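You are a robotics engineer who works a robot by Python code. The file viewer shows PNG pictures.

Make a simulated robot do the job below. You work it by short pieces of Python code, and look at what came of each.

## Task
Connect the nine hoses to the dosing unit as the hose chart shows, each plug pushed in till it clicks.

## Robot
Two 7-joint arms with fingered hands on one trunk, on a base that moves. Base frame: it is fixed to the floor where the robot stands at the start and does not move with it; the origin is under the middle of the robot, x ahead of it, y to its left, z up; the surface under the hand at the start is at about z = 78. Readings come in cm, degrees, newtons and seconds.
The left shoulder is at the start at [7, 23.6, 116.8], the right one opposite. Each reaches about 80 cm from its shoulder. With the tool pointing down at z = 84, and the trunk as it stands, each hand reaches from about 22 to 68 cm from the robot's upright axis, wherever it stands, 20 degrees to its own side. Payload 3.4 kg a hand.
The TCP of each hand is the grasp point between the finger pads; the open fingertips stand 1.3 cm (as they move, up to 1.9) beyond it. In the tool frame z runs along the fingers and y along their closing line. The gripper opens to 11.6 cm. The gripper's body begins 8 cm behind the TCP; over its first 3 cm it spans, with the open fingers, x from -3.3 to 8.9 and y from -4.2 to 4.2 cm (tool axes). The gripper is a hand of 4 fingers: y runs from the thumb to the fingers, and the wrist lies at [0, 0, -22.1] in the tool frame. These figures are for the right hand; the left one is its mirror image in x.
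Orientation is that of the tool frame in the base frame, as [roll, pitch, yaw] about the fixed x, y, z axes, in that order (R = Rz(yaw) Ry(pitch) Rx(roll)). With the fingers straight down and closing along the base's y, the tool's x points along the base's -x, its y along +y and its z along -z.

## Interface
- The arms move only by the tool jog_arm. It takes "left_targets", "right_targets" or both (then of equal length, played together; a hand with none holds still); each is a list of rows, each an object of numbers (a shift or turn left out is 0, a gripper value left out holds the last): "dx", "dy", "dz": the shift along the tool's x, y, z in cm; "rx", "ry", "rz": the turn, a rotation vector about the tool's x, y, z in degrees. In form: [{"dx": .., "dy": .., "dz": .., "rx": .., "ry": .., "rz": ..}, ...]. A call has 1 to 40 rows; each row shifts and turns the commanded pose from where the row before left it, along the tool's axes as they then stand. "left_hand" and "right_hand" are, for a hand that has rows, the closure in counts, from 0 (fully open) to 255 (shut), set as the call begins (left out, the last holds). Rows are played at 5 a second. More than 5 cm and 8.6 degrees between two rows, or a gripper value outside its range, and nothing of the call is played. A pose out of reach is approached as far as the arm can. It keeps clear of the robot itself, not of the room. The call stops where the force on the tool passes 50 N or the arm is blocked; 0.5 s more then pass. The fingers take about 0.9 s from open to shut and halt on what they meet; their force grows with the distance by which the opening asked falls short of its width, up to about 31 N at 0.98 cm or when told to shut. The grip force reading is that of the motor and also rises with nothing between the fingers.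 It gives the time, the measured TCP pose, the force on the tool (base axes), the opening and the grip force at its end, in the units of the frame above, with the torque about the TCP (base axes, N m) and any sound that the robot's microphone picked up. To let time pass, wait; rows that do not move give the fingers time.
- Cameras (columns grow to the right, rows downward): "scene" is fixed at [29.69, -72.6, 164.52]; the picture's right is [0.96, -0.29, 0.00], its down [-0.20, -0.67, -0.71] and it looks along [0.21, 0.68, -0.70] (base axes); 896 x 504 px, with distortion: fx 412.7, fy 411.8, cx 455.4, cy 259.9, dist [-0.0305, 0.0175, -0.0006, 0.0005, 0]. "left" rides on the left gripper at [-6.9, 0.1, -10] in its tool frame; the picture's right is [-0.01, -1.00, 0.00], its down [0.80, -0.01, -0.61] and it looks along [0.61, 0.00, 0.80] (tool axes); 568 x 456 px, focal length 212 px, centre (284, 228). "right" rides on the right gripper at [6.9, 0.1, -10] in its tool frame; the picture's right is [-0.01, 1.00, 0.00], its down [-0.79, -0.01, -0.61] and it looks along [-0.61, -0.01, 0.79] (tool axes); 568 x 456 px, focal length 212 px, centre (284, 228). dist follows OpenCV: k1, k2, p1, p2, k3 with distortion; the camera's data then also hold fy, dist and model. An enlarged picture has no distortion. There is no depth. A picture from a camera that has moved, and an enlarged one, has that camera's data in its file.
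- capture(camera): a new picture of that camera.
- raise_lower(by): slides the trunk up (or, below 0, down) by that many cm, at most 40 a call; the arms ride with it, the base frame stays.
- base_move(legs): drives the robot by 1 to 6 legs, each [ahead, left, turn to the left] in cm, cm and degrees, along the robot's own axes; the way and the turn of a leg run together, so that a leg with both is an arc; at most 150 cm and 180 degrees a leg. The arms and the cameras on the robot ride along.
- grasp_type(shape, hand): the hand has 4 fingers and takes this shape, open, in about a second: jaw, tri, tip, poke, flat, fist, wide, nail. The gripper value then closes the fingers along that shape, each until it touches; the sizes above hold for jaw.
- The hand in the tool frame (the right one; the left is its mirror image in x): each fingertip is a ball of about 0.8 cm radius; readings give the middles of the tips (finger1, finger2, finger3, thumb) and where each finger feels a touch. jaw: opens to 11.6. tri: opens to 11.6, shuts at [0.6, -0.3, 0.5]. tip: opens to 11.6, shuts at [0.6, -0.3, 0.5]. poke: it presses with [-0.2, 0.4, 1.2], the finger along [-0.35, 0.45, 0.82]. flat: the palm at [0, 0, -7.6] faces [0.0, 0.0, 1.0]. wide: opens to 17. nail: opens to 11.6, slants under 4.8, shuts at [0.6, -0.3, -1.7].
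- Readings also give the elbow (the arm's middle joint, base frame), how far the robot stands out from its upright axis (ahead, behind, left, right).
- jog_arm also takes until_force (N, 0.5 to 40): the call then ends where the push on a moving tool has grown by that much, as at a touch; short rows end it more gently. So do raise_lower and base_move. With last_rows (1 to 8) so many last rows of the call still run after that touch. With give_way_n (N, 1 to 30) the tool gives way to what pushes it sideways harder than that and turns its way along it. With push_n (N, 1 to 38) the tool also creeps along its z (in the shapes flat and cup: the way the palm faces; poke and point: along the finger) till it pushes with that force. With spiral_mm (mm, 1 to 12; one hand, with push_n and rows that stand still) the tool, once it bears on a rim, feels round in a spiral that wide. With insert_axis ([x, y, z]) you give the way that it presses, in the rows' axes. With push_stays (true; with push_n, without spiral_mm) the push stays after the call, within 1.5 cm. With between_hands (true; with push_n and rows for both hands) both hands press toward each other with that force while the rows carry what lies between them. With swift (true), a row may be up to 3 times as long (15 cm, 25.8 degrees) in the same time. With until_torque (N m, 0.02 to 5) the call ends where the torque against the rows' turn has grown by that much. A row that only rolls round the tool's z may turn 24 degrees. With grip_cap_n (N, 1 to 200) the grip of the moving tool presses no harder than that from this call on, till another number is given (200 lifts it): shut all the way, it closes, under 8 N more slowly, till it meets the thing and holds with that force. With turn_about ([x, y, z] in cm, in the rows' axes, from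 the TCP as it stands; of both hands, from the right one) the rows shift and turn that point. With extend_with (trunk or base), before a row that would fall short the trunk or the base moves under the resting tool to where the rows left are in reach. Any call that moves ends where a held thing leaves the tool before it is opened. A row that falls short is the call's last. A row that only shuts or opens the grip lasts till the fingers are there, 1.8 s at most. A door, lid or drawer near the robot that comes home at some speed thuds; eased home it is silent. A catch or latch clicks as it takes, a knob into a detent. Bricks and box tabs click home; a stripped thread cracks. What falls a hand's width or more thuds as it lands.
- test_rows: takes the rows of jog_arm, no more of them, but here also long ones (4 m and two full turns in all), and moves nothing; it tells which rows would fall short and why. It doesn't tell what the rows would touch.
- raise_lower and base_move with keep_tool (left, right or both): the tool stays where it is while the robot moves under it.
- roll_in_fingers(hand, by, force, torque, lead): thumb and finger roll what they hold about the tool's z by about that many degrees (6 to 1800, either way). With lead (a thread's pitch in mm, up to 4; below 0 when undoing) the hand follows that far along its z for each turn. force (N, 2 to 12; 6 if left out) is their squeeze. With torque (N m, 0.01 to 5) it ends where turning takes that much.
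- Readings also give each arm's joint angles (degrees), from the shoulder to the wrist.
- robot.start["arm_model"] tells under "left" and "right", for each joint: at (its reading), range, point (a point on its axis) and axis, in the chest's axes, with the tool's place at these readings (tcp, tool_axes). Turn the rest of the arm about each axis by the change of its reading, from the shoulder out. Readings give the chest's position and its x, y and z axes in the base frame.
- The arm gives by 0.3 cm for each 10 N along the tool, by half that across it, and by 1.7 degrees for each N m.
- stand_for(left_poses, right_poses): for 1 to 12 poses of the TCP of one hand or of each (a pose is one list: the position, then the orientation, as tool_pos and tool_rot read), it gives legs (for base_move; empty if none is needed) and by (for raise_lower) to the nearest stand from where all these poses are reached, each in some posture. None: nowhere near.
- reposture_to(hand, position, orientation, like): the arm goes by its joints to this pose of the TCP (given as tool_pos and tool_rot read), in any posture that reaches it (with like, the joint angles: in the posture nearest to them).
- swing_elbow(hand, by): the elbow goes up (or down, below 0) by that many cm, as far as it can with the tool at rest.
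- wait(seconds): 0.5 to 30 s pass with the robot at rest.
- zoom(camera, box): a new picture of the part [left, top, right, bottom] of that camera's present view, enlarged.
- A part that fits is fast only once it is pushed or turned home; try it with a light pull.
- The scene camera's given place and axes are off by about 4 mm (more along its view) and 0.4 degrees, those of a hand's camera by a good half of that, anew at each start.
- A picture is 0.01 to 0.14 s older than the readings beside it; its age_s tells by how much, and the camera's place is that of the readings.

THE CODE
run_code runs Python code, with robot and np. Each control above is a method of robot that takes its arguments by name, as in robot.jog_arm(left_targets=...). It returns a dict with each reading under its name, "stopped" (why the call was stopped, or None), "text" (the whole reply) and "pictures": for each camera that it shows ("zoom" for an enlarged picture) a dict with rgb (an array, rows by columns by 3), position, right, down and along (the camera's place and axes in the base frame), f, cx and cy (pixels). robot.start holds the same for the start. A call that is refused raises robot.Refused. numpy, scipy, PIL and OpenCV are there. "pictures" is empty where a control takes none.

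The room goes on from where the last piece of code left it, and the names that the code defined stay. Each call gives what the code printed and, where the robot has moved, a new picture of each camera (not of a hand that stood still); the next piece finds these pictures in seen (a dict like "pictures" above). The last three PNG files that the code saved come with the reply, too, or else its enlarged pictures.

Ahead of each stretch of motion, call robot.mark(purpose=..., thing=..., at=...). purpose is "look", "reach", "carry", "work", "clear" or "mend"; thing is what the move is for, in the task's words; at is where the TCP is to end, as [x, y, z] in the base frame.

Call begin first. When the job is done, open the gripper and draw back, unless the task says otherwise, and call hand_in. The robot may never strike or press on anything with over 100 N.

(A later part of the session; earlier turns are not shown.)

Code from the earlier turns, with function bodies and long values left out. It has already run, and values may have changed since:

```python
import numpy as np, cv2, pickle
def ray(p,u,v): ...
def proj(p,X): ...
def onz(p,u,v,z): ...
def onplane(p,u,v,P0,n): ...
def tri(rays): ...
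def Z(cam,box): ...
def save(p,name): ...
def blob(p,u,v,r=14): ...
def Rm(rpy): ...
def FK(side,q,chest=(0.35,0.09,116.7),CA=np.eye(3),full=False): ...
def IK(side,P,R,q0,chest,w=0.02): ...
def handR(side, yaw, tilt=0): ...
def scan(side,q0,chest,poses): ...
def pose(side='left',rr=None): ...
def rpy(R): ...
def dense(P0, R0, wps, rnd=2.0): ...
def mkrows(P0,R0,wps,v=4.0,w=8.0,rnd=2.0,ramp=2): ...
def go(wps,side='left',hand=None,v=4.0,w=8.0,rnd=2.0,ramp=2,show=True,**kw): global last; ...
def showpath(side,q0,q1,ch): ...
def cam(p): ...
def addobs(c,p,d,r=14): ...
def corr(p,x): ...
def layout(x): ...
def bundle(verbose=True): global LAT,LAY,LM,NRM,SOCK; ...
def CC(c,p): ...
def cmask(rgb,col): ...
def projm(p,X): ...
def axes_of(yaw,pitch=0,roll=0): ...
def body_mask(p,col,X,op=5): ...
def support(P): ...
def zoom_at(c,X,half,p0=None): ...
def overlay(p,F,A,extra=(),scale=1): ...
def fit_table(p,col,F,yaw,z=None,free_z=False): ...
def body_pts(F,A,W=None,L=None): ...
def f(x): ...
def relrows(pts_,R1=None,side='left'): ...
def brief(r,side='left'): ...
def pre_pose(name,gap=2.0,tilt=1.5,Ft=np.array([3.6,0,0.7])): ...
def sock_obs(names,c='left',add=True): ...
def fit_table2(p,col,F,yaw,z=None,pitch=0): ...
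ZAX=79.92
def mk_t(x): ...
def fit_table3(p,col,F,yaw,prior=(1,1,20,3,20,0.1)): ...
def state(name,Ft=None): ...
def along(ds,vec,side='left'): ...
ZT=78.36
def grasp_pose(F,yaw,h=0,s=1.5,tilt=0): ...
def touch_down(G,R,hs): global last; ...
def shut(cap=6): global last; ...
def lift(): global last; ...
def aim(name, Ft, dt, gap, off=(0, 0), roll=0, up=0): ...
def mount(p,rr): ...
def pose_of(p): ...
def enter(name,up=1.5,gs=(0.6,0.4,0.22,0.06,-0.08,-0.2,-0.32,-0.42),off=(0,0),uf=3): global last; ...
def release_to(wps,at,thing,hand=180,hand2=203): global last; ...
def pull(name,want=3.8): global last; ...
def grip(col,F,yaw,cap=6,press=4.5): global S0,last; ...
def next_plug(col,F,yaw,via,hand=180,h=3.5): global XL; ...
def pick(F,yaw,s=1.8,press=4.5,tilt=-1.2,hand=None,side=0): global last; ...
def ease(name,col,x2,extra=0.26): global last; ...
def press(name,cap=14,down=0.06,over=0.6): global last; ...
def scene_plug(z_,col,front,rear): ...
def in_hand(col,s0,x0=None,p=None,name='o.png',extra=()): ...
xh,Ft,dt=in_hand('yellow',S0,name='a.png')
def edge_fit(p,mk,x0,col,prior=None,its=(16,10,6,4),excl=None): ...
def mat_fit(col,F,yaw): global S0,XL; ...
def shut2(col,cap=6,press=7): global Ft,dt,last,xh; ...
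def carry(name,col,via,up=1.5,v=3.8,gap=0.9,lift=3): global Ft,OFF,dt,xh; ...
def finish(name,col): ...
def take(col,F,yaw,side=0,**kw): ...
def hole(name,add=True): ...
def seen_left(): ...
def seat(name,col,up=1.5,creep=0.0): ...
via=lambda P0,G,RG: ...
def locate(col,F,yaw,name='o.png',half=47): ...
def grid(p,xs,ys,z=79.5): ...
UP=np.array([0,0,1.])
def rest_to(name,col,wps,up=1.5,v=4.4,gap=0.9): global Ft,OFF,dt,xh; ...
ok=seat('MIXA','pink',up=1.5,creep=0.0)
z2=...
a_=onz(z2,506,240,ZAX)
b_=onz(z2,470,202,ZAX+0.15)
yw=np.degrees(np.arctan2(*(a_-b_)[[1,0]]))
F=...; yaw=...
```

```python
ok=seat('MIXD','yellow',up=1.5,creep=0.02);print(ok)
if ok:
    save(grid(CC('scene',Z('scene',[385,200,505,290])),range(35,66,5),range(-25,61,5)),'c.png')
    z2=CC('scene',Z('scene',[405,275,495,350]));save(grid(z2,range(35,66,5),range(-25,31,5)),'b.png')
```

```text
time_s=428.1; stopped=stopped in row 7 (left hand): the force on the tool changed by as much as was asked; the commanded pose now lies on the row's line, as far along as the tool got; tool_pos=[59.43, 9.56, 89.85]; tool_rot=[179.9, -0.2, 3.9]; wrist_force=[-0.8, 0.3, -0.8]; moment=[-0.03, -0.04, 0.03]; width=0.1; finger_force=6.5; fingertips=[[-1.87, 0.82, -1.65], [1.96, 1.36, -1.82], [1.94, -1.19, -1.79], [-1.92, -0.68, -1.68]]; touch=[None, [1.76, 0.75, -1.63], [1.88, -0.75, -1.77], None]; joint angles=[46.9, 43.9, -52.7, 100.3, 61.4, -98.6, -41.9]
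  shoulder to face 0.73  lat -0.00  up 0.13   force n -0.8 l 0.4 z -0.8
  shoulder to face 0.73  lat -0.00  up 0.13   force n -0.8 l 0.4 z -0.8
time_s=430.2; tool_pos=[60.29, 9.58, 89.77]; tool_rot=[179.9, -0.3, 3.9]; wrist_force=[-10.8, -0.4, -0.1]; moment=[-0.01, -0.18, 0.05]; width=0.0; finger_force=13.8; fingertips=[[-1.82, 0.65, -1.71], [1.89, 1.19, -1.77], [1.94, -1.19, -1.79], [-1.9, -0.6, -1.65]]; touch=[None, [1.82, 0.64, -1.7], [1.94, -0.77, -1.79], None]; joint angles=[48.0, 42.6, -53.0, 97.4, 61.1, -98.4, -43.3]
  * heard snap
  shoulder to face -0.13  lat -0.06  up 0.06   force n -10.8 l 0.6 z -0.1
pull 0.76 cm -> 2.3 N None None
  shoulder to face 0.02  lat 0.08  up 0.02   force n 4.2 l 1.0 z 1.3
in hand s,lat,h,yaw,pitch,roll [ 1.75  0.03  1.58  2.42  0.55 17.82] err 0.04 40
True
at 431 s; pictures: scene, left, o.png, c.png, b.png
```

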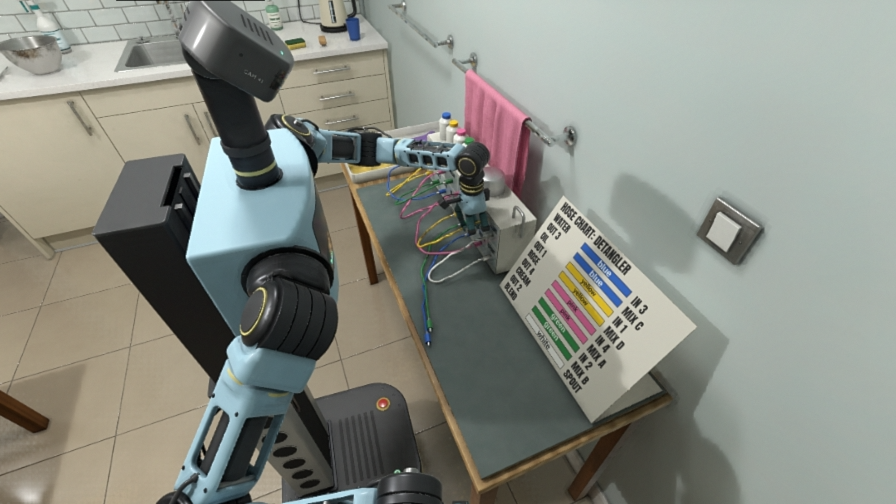

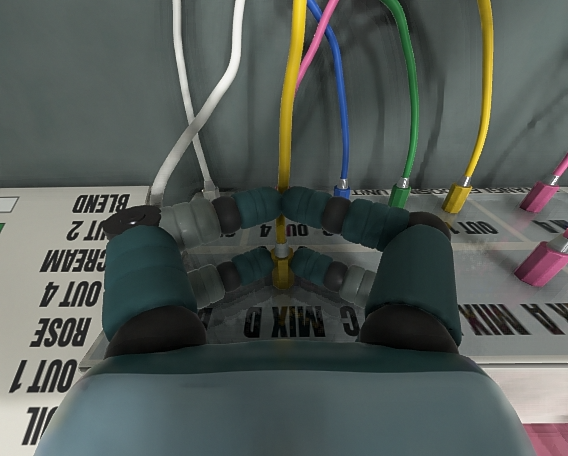

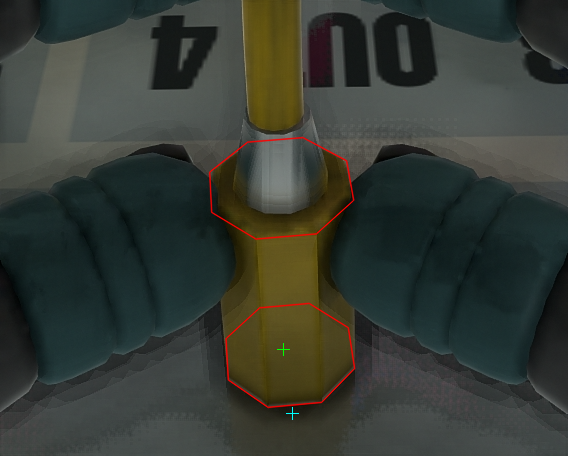

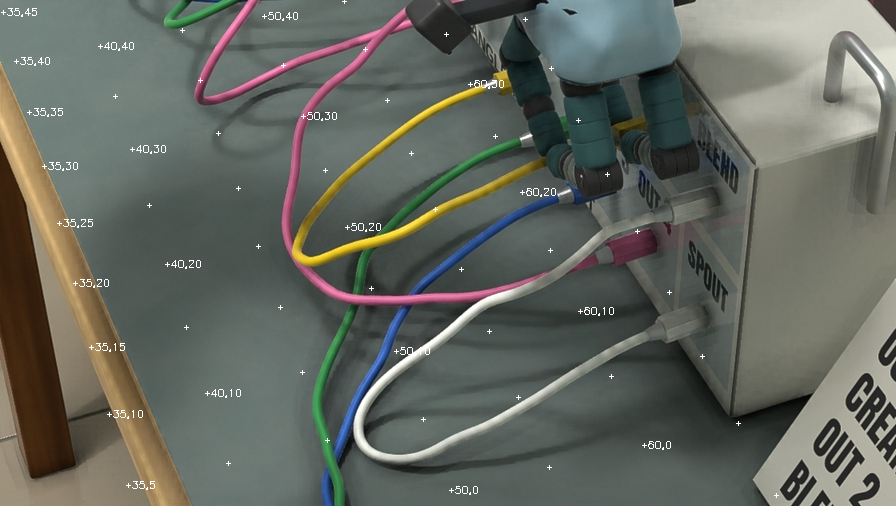

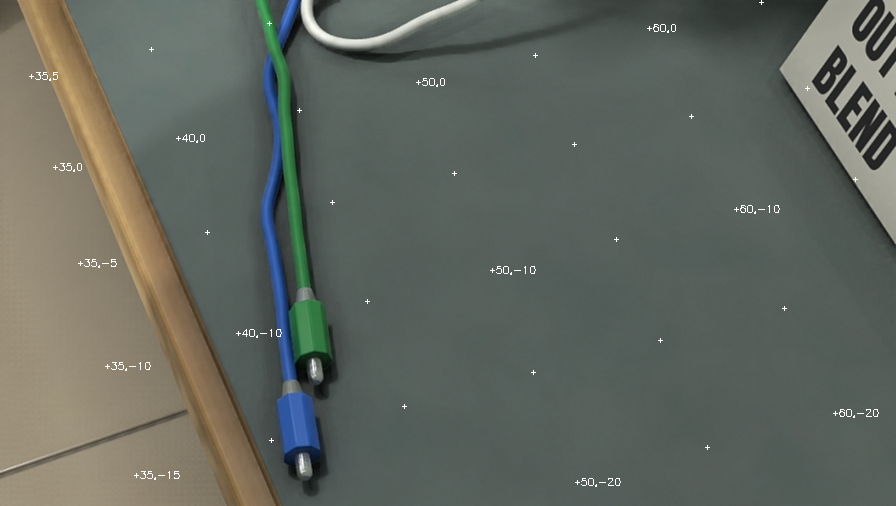

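```python
F,yaw=next_plug('green',(42.35,-12.2),-100,via=lambda P0,G,RG:[(np.array([54,7,95]),handR('left',-20)),(np.array([45,-6,89]),handR('left',-85))],hand=195)
pl=CC('left',seen_left() if callable(seen_left) else seen['left'])
z_=Z('left',[170,70,400,255]);save(grid(CC('left',z_),range(38,50,1),range(-18,2,2),79.5),'a.png')
```

```text
released None None [-0.3, 0.3, -0.5]
time_s=437.7; tool_pos=[42.94, -8.7, 81.83]; tool_rot=[179.8, 1.3, -99.9]; wrist_force=[0.0, 1.2, 0.8]; moment=[0.0, 0.03, -0.02]; width=2.17; finger_force=0.1; fingertips=[[-1.87, 1.83, -1.73], [1.92, 1.88, -1.79], [1.89, -1.92, -1.7], [-1.87, -1.86, -1.69]]; joint angles=[49.5, 26.5, -86.8, 114.6, 50.6, -92.2, -103.1]
plug x,y,yaw,pitch,roll,dz [ 42.3  -12.22 -98.96  -4.91  -5.21   0.04] err 0.13 65
at 438 s; pictures: scene, left, o.png, a.png
```

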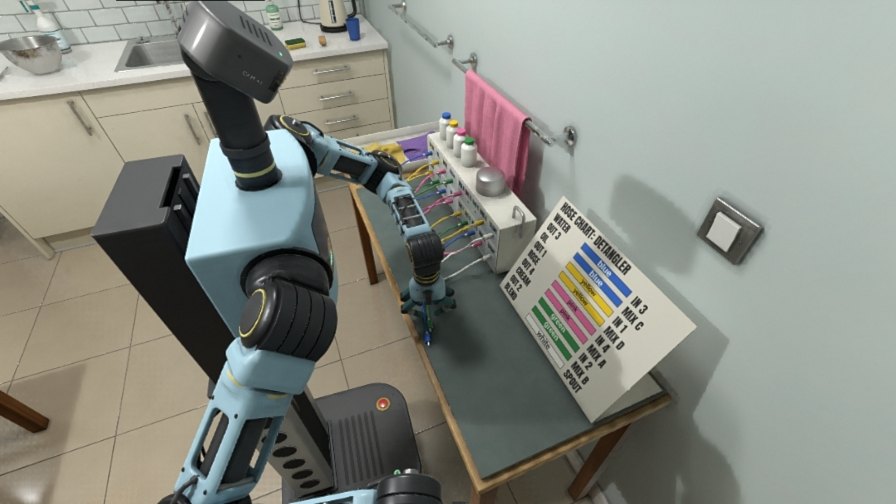

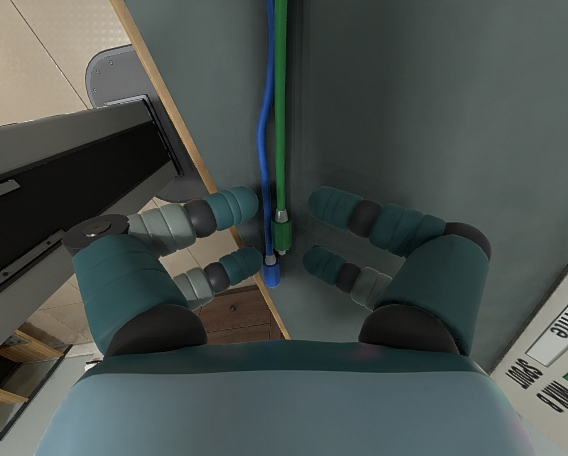

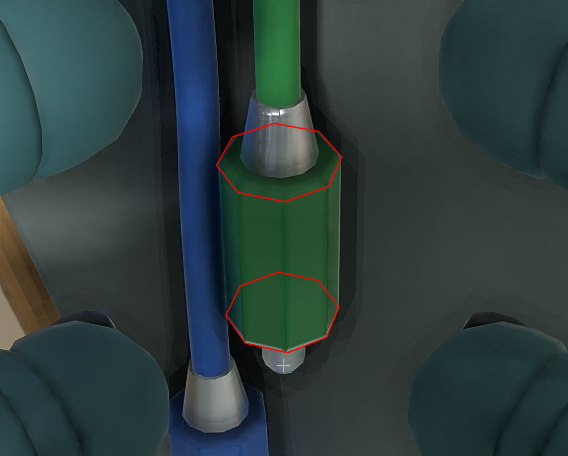

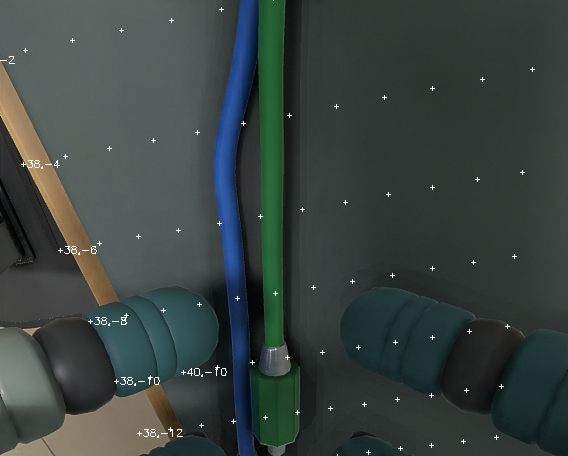

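```python
G,RG=grasp_pose(F,yaw,s=1.8,tilt=0);L=axes_of(yaw)[:,1];n_=axes_of(yaw)[:,0]
G[2]=ZT+1.02
R2=handR('left',yaw+5,0)
E=G+L*3.3+n_*0.0
robot.mark(purpose='reach',thing='green hose plug',at=E.tolist())
go([(G+UP*1.0,RG),(G,RG),(G+L*0.8,RG),(E,R2),(E-L*0.55+UP*0.9,R2)],v=0.9,rnd=0.3,ramp=1)
F1=F+L*2.7
F,yaw,XL=locate('green',F1,yaw+8)
z_=Z('left',[170,70,400,255]);save(grid(CC('left',z_),range(38,50,1),range(-18,2,2),79.5),'a.png')
```

```text
time_s=439.9; tool_pos=[45.54, -8.89, 80.33]; tool_rot=[-179.9, -0.1, -93.9]; wrist_force=[0.0, -0.4, 1.1]; moment=[-0.01, -0.02, -0.04]; width=2.17; finger_force=0.1; fingertips=[[-1.87, 1.83, -1.73], [1.92, 1.88, -1.79], [1.89, -1.92, -1.7], [-1.87, -1.86, -1.69]]; joint angles=[48.7, 25.7, -85.1, 108.3, 50.6, -88.6, -102.4]
plug x,y,yaw,pitch,roll,dz [ 43.84 -12.49 -91.66  -1.58  -5.09  -0.01] err 0.04 53
at 440 s; pictures: scene, left, o.png, a.png
```

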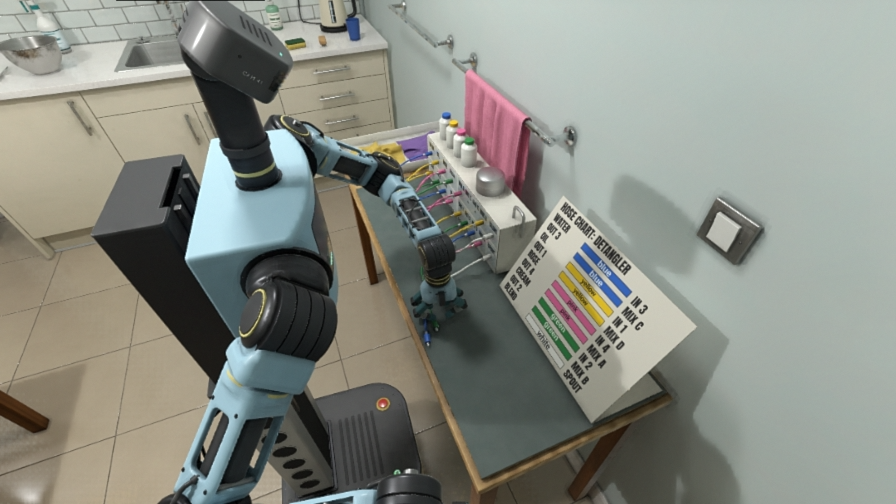

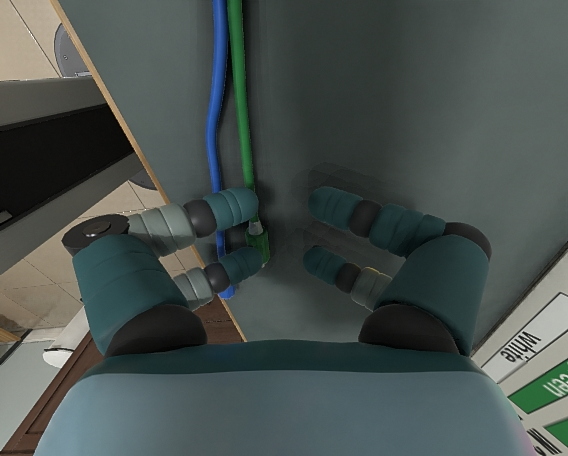

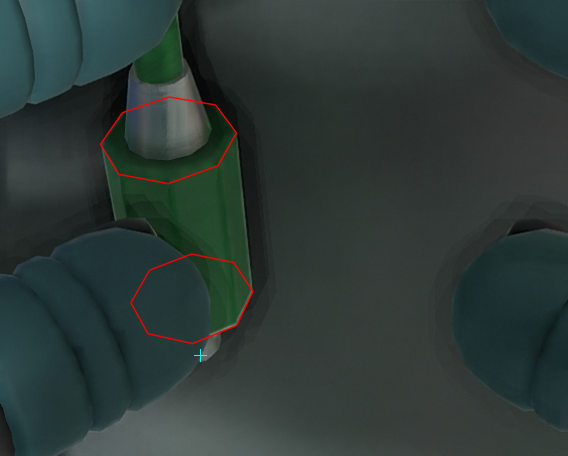

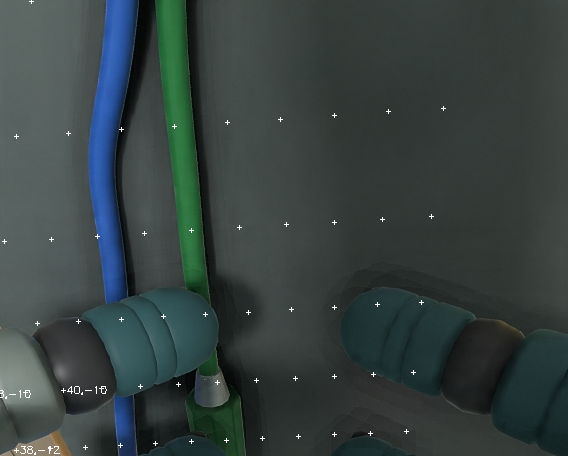

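```python
G,RG=grasp_pose(F,yaw,s=1.7,tilt=0);L=axes_of(yaw)[:,1];n_=axes_of(yaw)[:,0]
G[2]=ZT+0.72;P0,R0=pose();G=G+L*0.1
R2=handR('left',yaw+6,0)
E=G+L*2.6-UP*0.3
robot.mark(purpose='mend',thing='green hose plug',at=E.tolist())
go([(np.r_[G[:2],P0[2]-0.1],RG),(G,RG),(G+L*1.0,RG),(E,R2)],v=0.8,rnd=0.25,ramp=1)
F1=F+L*2.1
try: F,yaw,XL=locate('green',F1,yaw+7)
except Exception as e: print(e)
z_=Z('left',[170,70,400,255]);save(grid(CC('left',z_),range(38,50,1),range(-18,2,2),79.5),'a.png')
```

```text
time_s=442.1; tool_pos=[46.32, -9.04, 79.05]; tool_rot=[180.0, -0.3, -86.3]; wrist_force=[-4.8, 0.1, 7.6]; moment=[-0.15, 0.02, -0.09]; width=2.23; finger_force=0.2; fingertips=[[-1.87, 1.83, -1.73], [1.92, 2.01, -1.73], [1.89, -1.92, -1.7], [-1.87, -1.86, -1.69]]; touch=[None, [1.81, 1.7, -1.2], None, None]; joint angles=[47.1, 24.8, -84.1, 104.6, 49.4, -87.0, -97.5]
plug x,y,yaw,pitch,roll,dz [ 45.62 -12.67 -86.02  -1.5    0.85   0.01] err 0.05 64
at 442 s; pictures: scene, left, o.png, a.png
```

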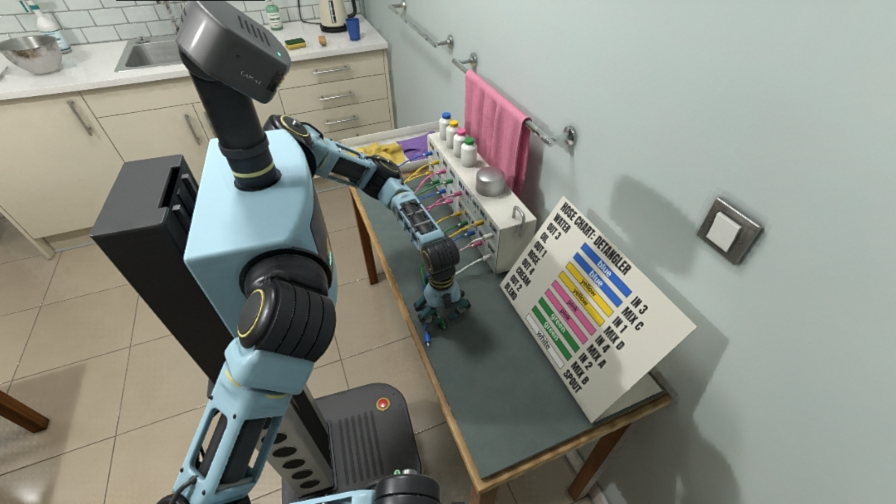

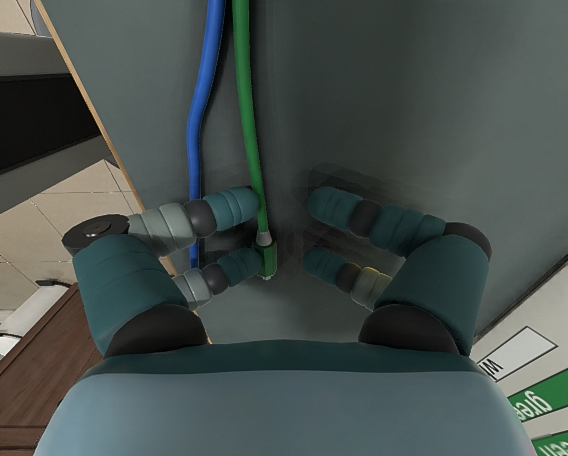

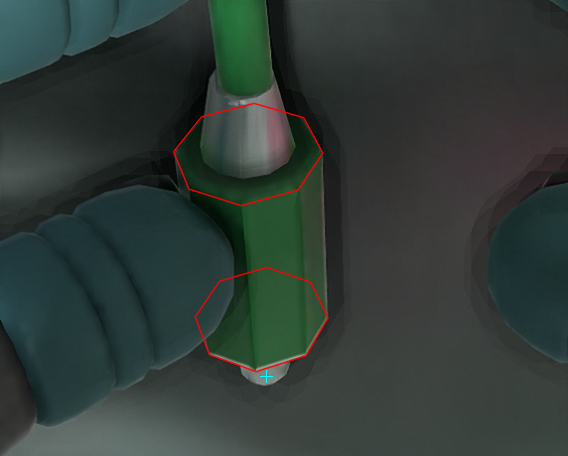

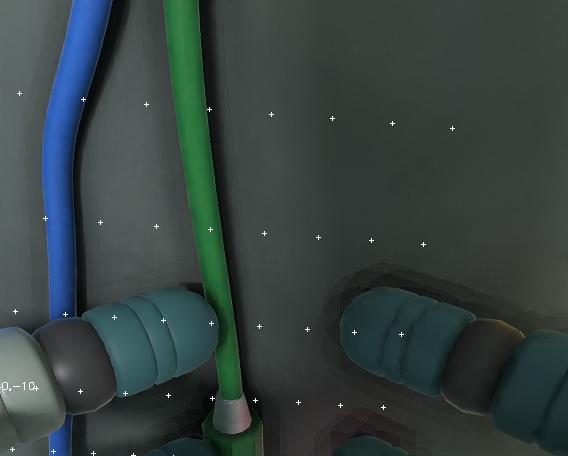

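```python
G,RG=grasp_pose(F,yaw,s=1.7,tilt=-1.2);P0,R0=pose();L=axes_of(yaw)[:,1]
robot.mark(purpose='reach',thing='green hose plug',at=G.tolist())
go([(P0+UP*0.35-L*0.1,R0),(np.r_[(G+L*0.1)[:2],P0[2]+0.3],RG)],v=0.7,rnd=0.15,ramp=1)
F,yaw,XL=locate('green',F,yaw)
if take('green',F,yaw,s=1.7,side=0.1) and xh[2]>1.55:
    carry('MIXB','green',via=lambda Pp,Rp:[(np.array([47,-3,89]),handR('left',-60)),(np.array([50,10,94]),handR('left',-15)),(Pp-NRM*3.6-LAT*0.5+[0,0,1.3],Rp)],lift=2.5,v=4.8)
```

```text
time_s=443.5; tool_pos=[45.87, -9.07, 79.24]; tool_rot=[-179.8, 1.5, -85.4]; wrist_force=[-1.9, 0.9, -0.2]; moment=[-0.03, -0.02, 0.02]; width=2.07; finger_force=0.0; fingertips=[[-1.87, 1.83, -1.73], [1.9, 1.72, -1.64], [1.89, -1.92, -1.7], [-1.87, -1.86, -1.69]]; touch=[None, [1.9, 1.23, -1.16], None, None]; joint angles=[47.2, 23.7, -84.7, 105.1, 48.8, -89.4, -95.1]
plug x,y,yaw,pitch,roll,dz [ 45.52 -12.47 -86.31  -1.99  10.03  -0.12] err 0.03 70
down [45.22, -8.88, 78.5] [179.9, 1.0, -86.5] [0.4, -0.5, 4.1] [None, [2.28, 1.73, -0.9], [2.31, -1.69, -0.9], None]
on mat [ 45.11 -12.52 -86.09  -1.49  35.98  -0.08] 0.16 s 1.7 lat 0.37 rel yaw 0.5
shut [45.24, -8.89, 78.42] [0.5, 0.0, 3.4] 5.9 [[-1.9, 0.82, -1.72], [1.93, 1.39, -1.78], [1.88, -1.03, -1.75], [-1.83, -0.8, -1.72]] [[-1.4, 0.48, -0.84], [1.84, 0.8, -1.71], [1.81, -0.48, -1.68], [-1.38, -0.48, -0.79]]
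in hand s,lat,h,yaw,pitch,roll [  1.7   -0.11   1.62  -3.1    0.26 -17.4 ] err 0.16 44
time_s=451.5; tool_pos=[57.56, 19.55, 89.53]; tool_rot=[-179.9, -1.3, 8.6]; wrist_force=[0.1, -0.6, -0.2]; moment=[-0.03, -0.02, 0.02]; width=0.32; finger_force=5.4; fingertips=[[-1.9, 0.82, -1.72], [1.93, 1.39, -1.78], [1.88, -1.03, -1.75], [-1.83, -0.8, -1.72]]; touch=[None, [1.94, 0.82, -1.7], [1.79, -0.49, -1.7], None]; joint angles=[42.1, 62.0, -50.2, 104.8, 68.2, -90.0, -46.4]
in hand s,lat,h,yaw,pitch,roll [  1.7   -0.11   1.58  -2.72  -2.47 -18.46] err 0.12 21
  shoulder to face 1.72  lat 0.15  up -0.21   force n 0.0 l -0.6 z -0.2
hole MIXB lat 0.11 up 0.06 -> aim lat 0.06 up 0.16 [  59   52 2408]
at 452 s; pictures: scene, left, a.png, o.png
```

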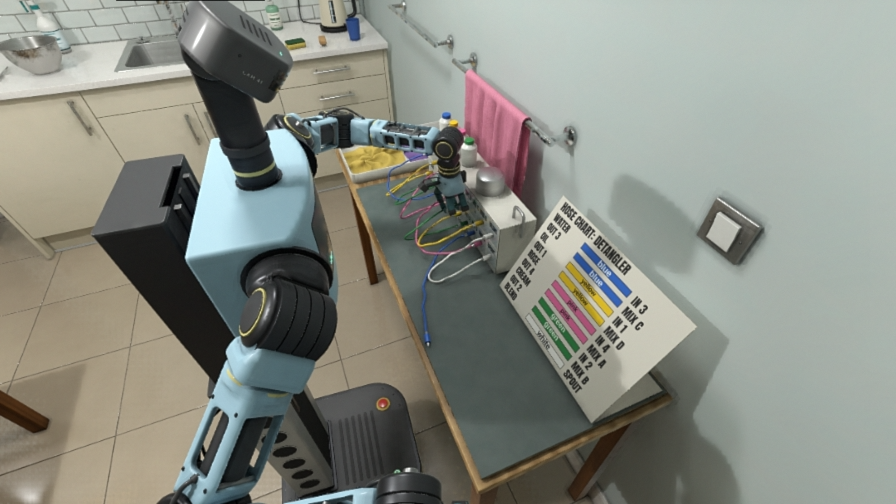

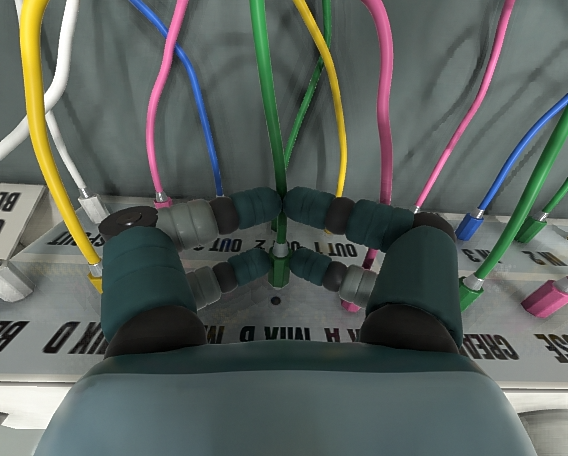

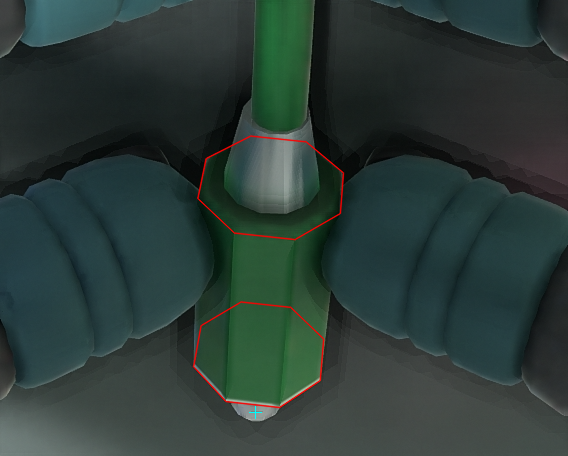

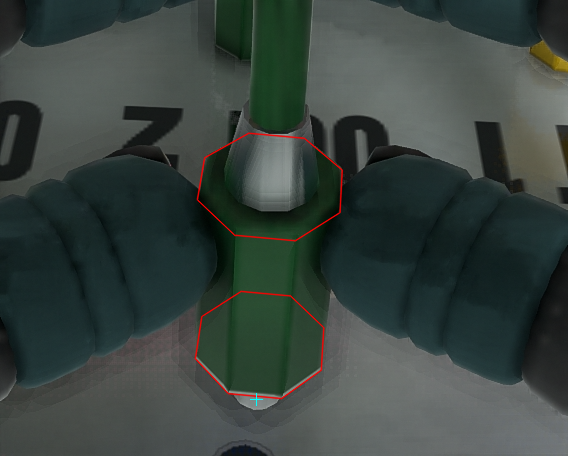

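```python
ok=seat('MIXB','green',up=1.5,creep=0.01);print(ok)
if ok:
    save(grid(CC('scene',Z('scene',[385,200,505,290])),range(35,66,5),range(-25,61,5)),'c.png')
    z2=CC('scene',Z('scene',[405,275,495,350]));save(grid(z2,range(35,66,5),range(-25,31,5)),'b.png')
```

```text
time_s=453.7; tool_pos=[58.61, 19.67, 89.72]; tool_rot=[179.8, -4.0, 8.1]; wrist_force=[-2.3, -0.3, -0.6]; moment=[-0.01, -0.02, -0.01]; width=0.29; finger_force=5.6; fingertips=[[-1.9, 0.82, -1.72], [1.93, 1.39, -1.78], [1.88, -1.03, -1.75], [-1.83, -0.8, -1.72]]; touch=[None, [1.83, 0.76, -1.77], [1.77, -0.55, -1.7], None]; joint angles=[42.4, 61.7, -50.0, 104.5, 66.5, -88.4, -46.9]
  shoulder to face 0.74  lat 0.14  up 0.15   force n -2.3 l -0.1 z -0.6
  shoulder to face 0.74  lat 0.14  up 0.15   force n -2.3 l -0.1 z -0.6
time_s=455.8; tool_pos=[59.51, 19.64, 89.73]; tool_rot=[179.8, -4.3, 8.1]; wrist_force=[-10.3, 0.2, -0.3]; moment=[-0.01, -0.15, 0.05]; width=0.22; finger_force=13.5; fingertips=[[-1.95, 0.84, -1.75], [1.86, 1.27, -1.81], [1.88, -1.03, -1.75], [-1.9, -0.76, -1.69]]; touch=[None, [1.81, 0.84, -1.88], [1.83, -0.59, -1.64], None]; joint angles=[43.4, 59.9, -50.2, 102.0, 65.9, -88.7, -48.0]
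  * heard snap
  shoulder to face -0.14  lat 0.03  up 0.18   force n -10.2 l 1.2 z -0.3
pull 0.73 cm -> 1.9 N None None
  shoulder to face -0.06  lat -0.02  up 0.06   force n 2.9 l 0.6 z 1.0
pull 0.1 cm -> 5.6 N None None
  shoulder to face -0.03  lat -0.01  up 0.03   force n 6.6 l 0.3 z 0.9
in hand s,lat,h,yaw,pitch,roll [  1.7   -0.07   1.53  -2.25  -2.44 -21.23] err 0.2 35
True
at 458 s; pictures: scene, left, o.png, c.png, b.png
```

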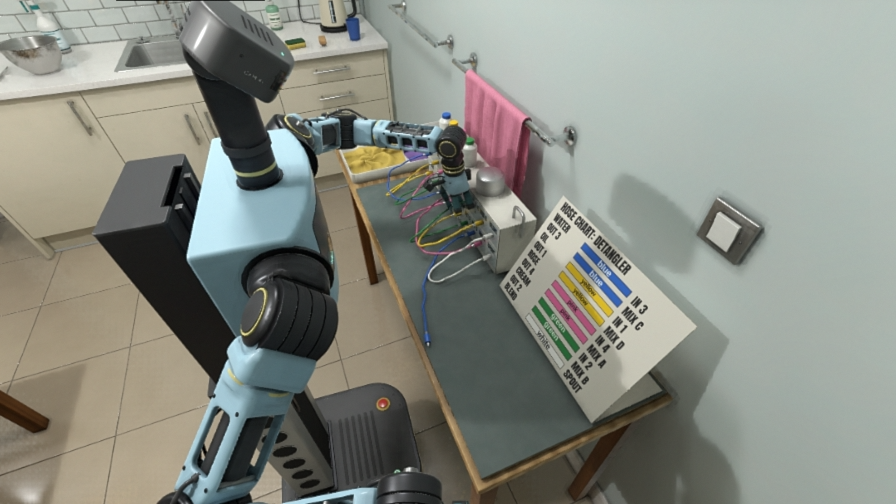

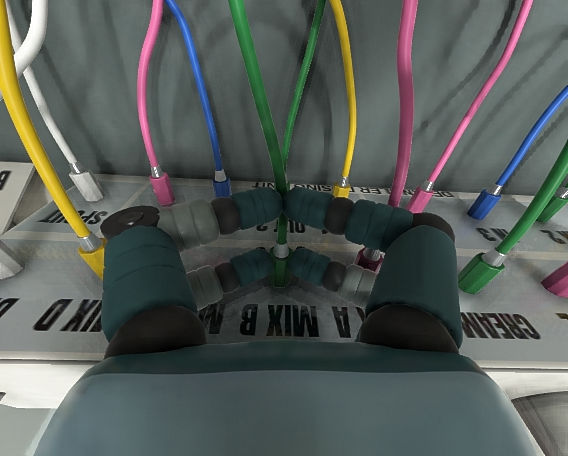

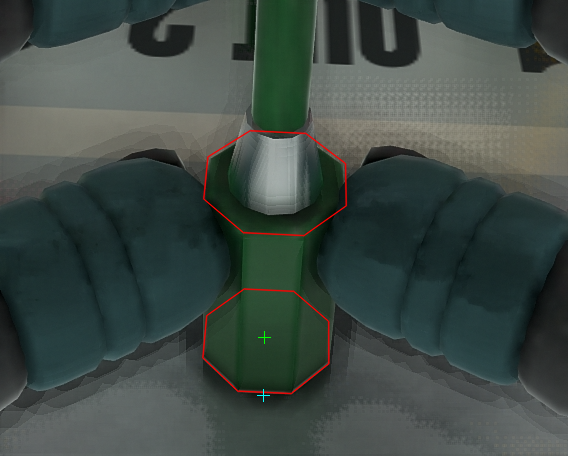

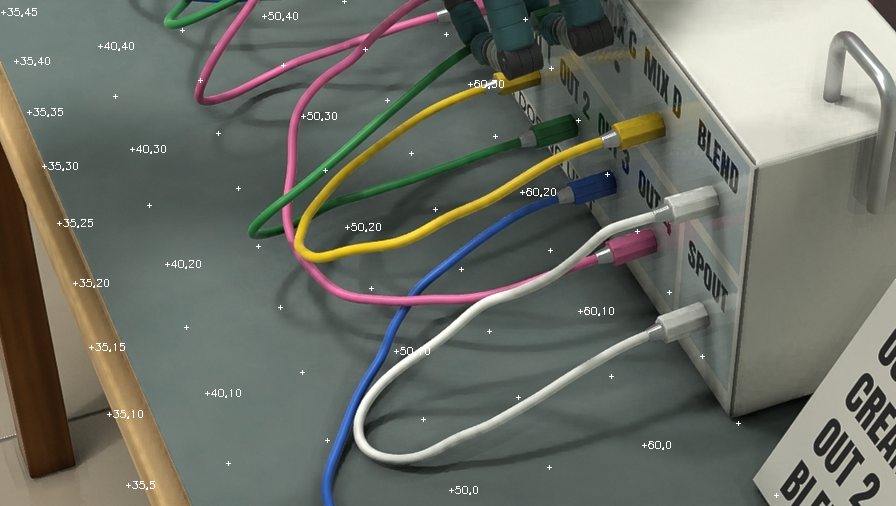

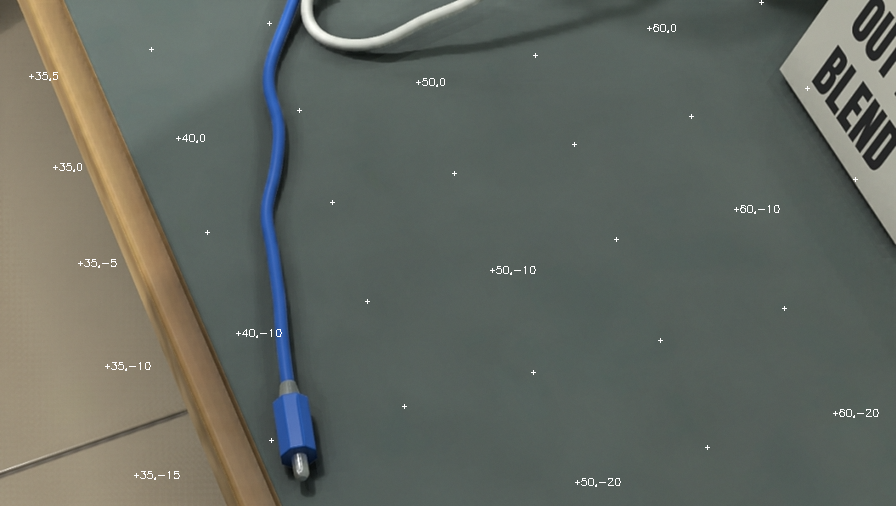

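```python
F,yaw=next_plug('blue',(40.7,-16.3),-98,via=lambda P0,G,RG:[(np.array([53,15,95.5]),handR('left',-10)),(np.array([43.5,-7,90]),handR('left',-82))],hand=202)
z_=Z('left',[170,110,400,295]);save(grid(CC('left',z_),range(36,46,1),range(-20,-6,2),79.2),'a.png')
```

```text
released None None [0.0, 0.1, -0.7]
time_s=465.5; tool_pos=[41.27, -12.9, 82.02]; tool_rot=[-179.8, 0.9, -97.8]; wrist_force=[-0.1, -0.2, 0.0]; moment=[0.0, -0.01, 0.02]; width=2.19; finger_force=0.0; fingertips=[[-1.9, 1.98, -1.68], [1.88, 1.92, -1.7], [1.93, -1.9, -1.64], [-1.86, -1.91, -1.7]]; joint angles=[48.0, 18.4, -87.0, 111.2, 48.7, -94.7, -97.5]
plug x,y,yaw,pitch,roll,dz [ 40.65 -16.16 -97.36  -0.3   26.2   -0.08] err 0.03 73
at 466 s; pictures: scene, left, o.png, a.png
```

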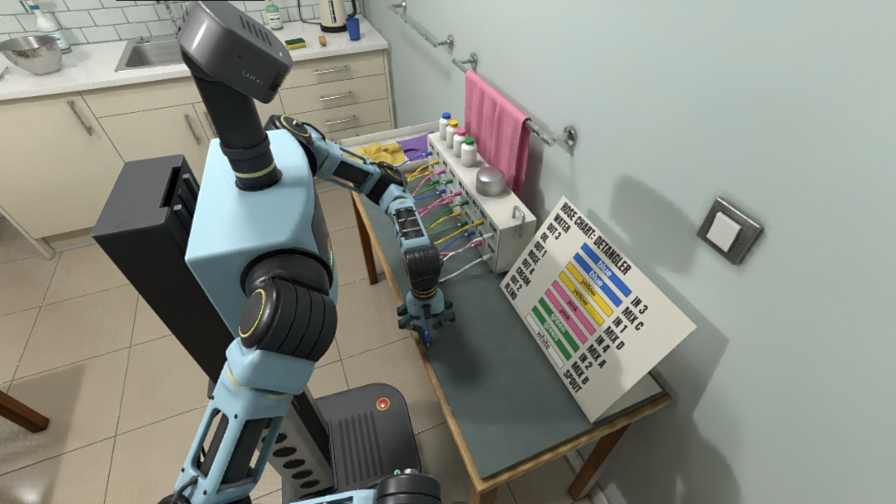

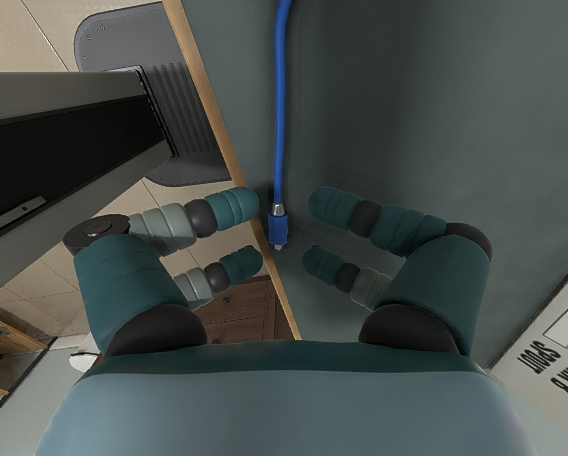

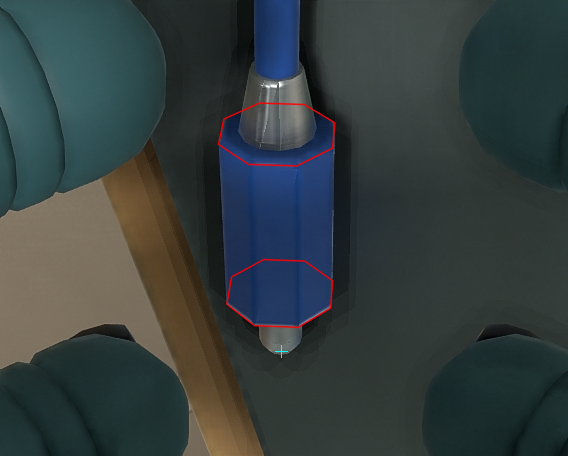

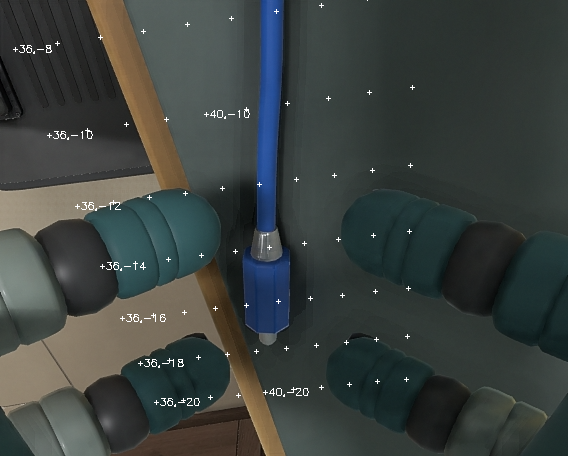

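```python
if take('blue',F,yaw,s=1.7) and xh[2]>1.55:
    carry('MIXC','blue',via=lambda Pp,Rp:[(np.array([44.5,-6,89]),handR('left',-68)),(np.array([49,8,94.5]),handR('left',-15)),(Pp-NRM*3.4-LAT*0.3+[0,0,1.5],Rp)],lift=2.5,v=4.8)
```

```text
down [41.22, -12.46, 78.36] [-179.9, 0.9, -97.2] [0.6, 1.9, 3.3] [None, [2.16, 1.68, -0.89], [2.27, -1.68, -0.9], [-1.38, -1.71, -0.8]]
on mat [ 40.62 -16.06 -97.51  -0.9   25.16   0.01] 0.05 s 1.75 lat 0.06 rel yaw -0.3
shut [41.28, -12.59, 78.45] [1.5, 0.0, 2.2] 5.8 [[-1.92, 0.97, -1.81], [1.9, 1.29, -1.73], [1.92, -1.36, -1.79], [-1.85, -0.8, -1.66]] [None, [1.84, 0.67, -1.71], [1.91, -0.61, -1.68], [-1.38, -0.47, -0.77]]
in hand s,lat,h,yaw,pitch,roll [ 1.75  0.01  1.46  1.49  1.83 20.35] err 0.32 44
at 470 s; pictures: scene, left, a.png
```

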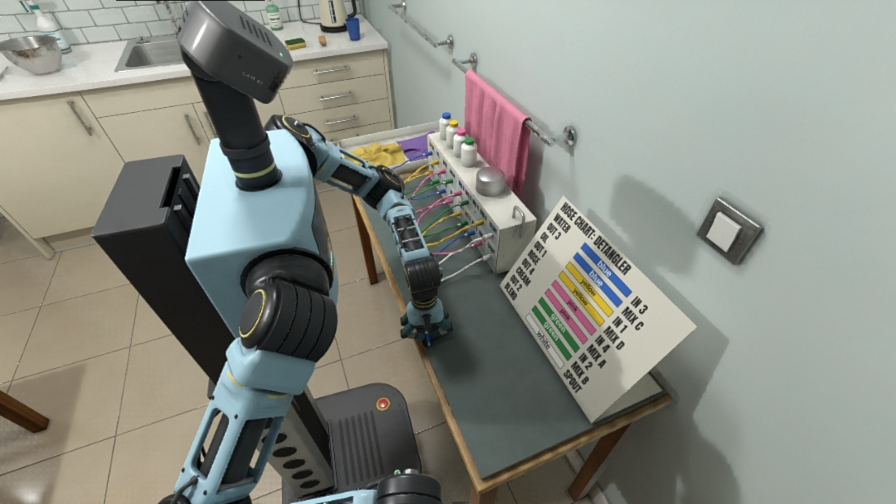

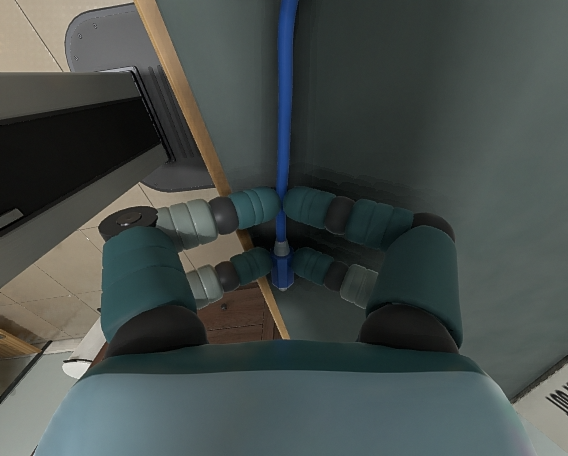

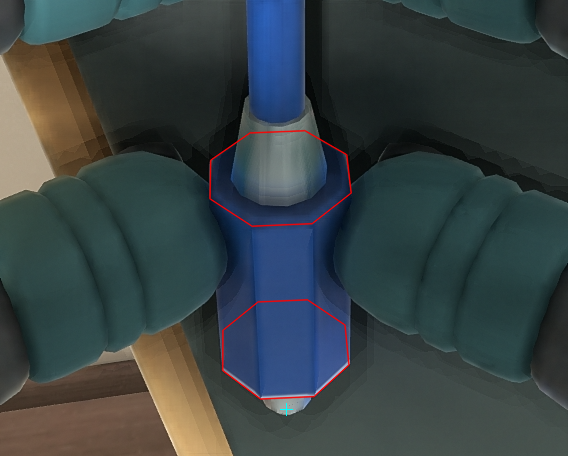

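```python
S0=1.6
xh,Ft,dt=in_hand('blue',S0,name='a.png')
if xh[2]>1.55:
    carry('MIXC','blue',via=lambda Pp,Rp:[(np.array([44.5,-6,89]),handR('left',-68)),(np.array([49,8,94.5]),handR('left',-15)),(Pp-NRM*3.4-LAT*0.3+[0,0,1.5],Rp)],lift=2.5,v=4.8)
```

```text
in hand s,lat,h,yaw,pitch,roll [ 1.6   0.01  1.63  1.48 -0.57 20.01] err 0.03 44
time_s=475.9; tool_pos=[58.04, 14.48, 89.54]; tool_rot=[-179.8, -1.9, 3.7]; wrist_force=[0.2, 0.0, 0.2]; moment=[-0.03, 0.0, -0.02]; width=0.21; finger_force=6.2; fingertips=[[-1.86, 0.84, -1.73], [1.9, 1.29, -1.73], [1.92, -1.36, -1.79], [-1.85, -0.8, -1.66]]; touch=[None, [1.89, 0.71, -1.68], [1.95, -0.56, -1.68], None]; joint angles=[45.6, 55.5, -54.0, 105.7, 65.3, -92.4, -44.5]
in hand s,lat,h,yaw,pitch,roll [ 1.6   0.01  1.57  0.82 -2.05 17.95] err 0.11 34
  shoulder to face 1.84  lat -0.03  up -0.16   force n 0.2 l -0.0 z 0.2
hole MIXC lat 0.16 up 0.06 -> aim lat -0.06 up 0.09 [  60   52 2423]
at 476 s; pictures: scene, left, a.png, o.png
```

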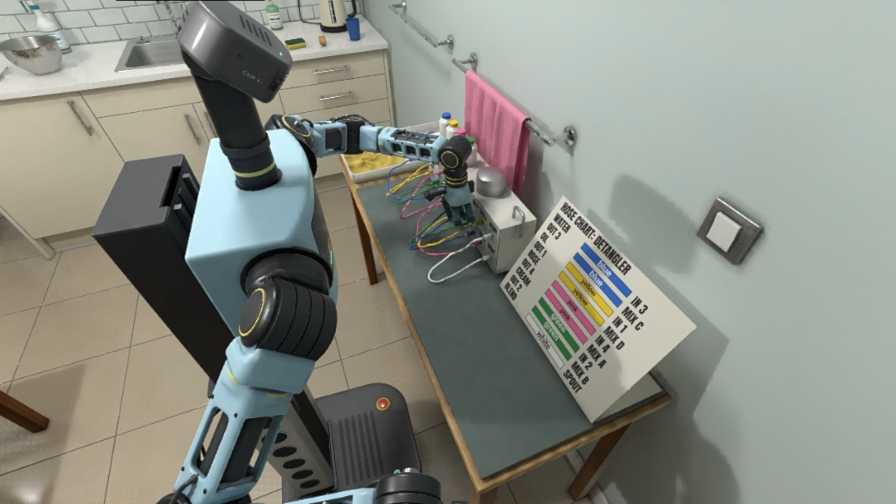

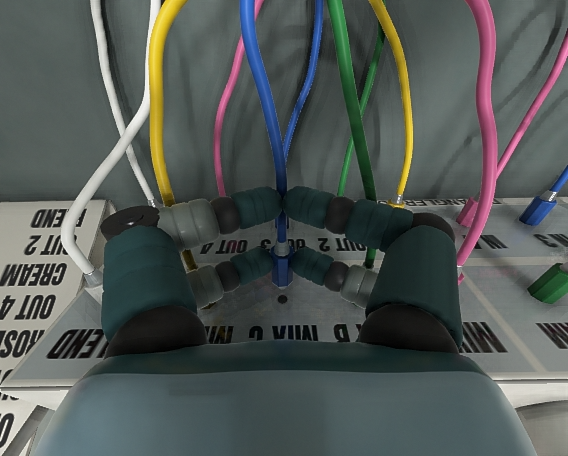

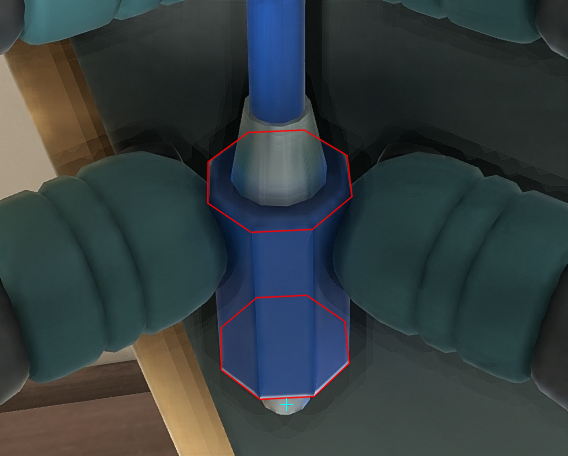

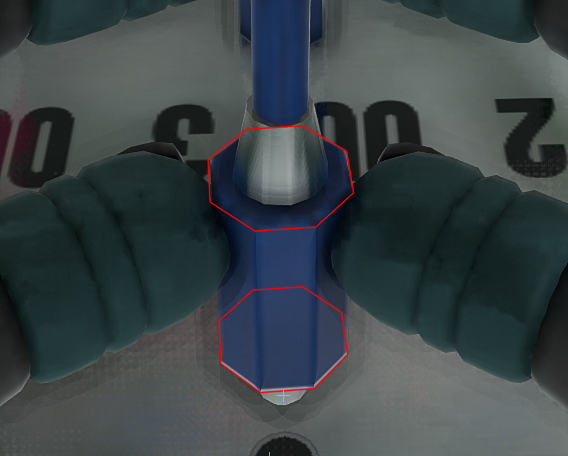

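```python
ok=seat('MIXC','blue',up=1.5,creep=0.01);print(ok)
```

```text
time_s=478.0; stopped=stopped in row 7 (left hand): the force on the tool changed by as much as was asked; the commanded pose now lies on the row's line, as far along as the tool got; tool_pos=[59.09, 14.53, 89.7]; tool_rot=[179.9, -3.8, 4.6]; wrist_force=[-0.9, -0.3, 0.9]; moment=[0.02, -0.05, -0.01]; width=0.21; finger_force=6.2; fingertips=[[-1.86, 0.84, -1.73], [1.9, 1.29, -1.73], [1.92, -1.36, -1.79], [-1.85, -0.8, -1.66]]; touch=[None, [1.82, 0.64, -1.69], [1.88, -0.53, -1.74], None]; joint angles=[46.0, 54.8, -53.8, 104.6, 63.9, -91.2, -44.2]
  shoulder to face 0.85  lat -0.02  up 0.12   force n -0.9 l -0.2 z 0.9
CHECK entry
in hand s,lat,h,yaw,pitch,roll [ 1.6   0.01  1.54  0.81 -1.07 17.81] err 0.07 33
False
at 478 s; pictures: scene, left, a.png
```

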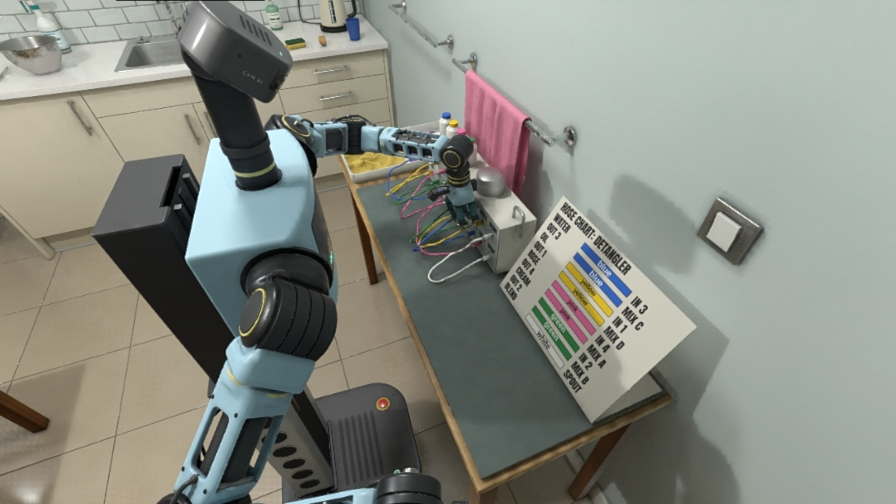

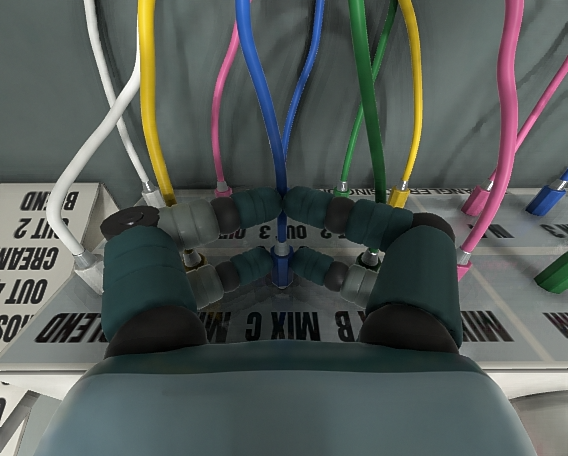

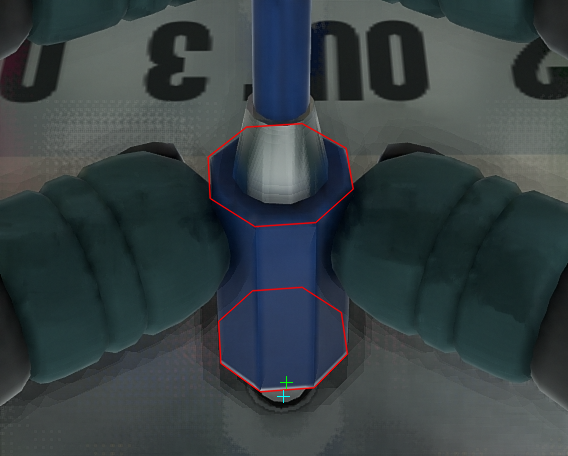

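```python
ok=finish('MIXC','blue');print(ok)
```

```text
shoulder to face 0.85  lat -0.02  up 0.12   force n -0.9 l -0.2 z 0.9
time_s=480.5; tool_pos=[60.1, 14.64, 89.71]; tool_rot=[180.0, -4.0, 4.5]; wrist_force=[-12.6, -1.0, 1.8]; moment=[0.04, -0.24, -0.01]; width=0.2; finger_force=14.3; fingertips=[[-1.87, 0.85, -1.78], [1.94, 1.18, -1.78], [1.88, -1.07, -1.84], [-1.88, -0.76, -1.71]]; touch=[None, [1.79, 0.66, -1.68], [1.87, -0.64, -1.76], None]; joint angles=[47.0, 53.1, -54.0, 101.8, 63.5, -91.4, -45.6]
  * heard snap
  shoulder to face -0.16  lat -0.01  up 0.14   force n -12.6 l 0.2 z 1.8
pull 0.85 cm -> 1.4 N None None
  shoulder to face 0.07  lat 0.00  up 0.04   force n 3.2 l 0.4 z 1.8
pull 0.12 cm -> 6.0 N None None
  shoulder to face 0.10  lat 0.01  up 0.04   force n 6.4 l -0.0 z 2.1
in hand s,lat,h,yaw,pitch,roll [ 1.6   0.    1.6   1.09 -0.51 16.66] err 0.13 36
True
at 483 s; pictures: scene, left, o.png
```

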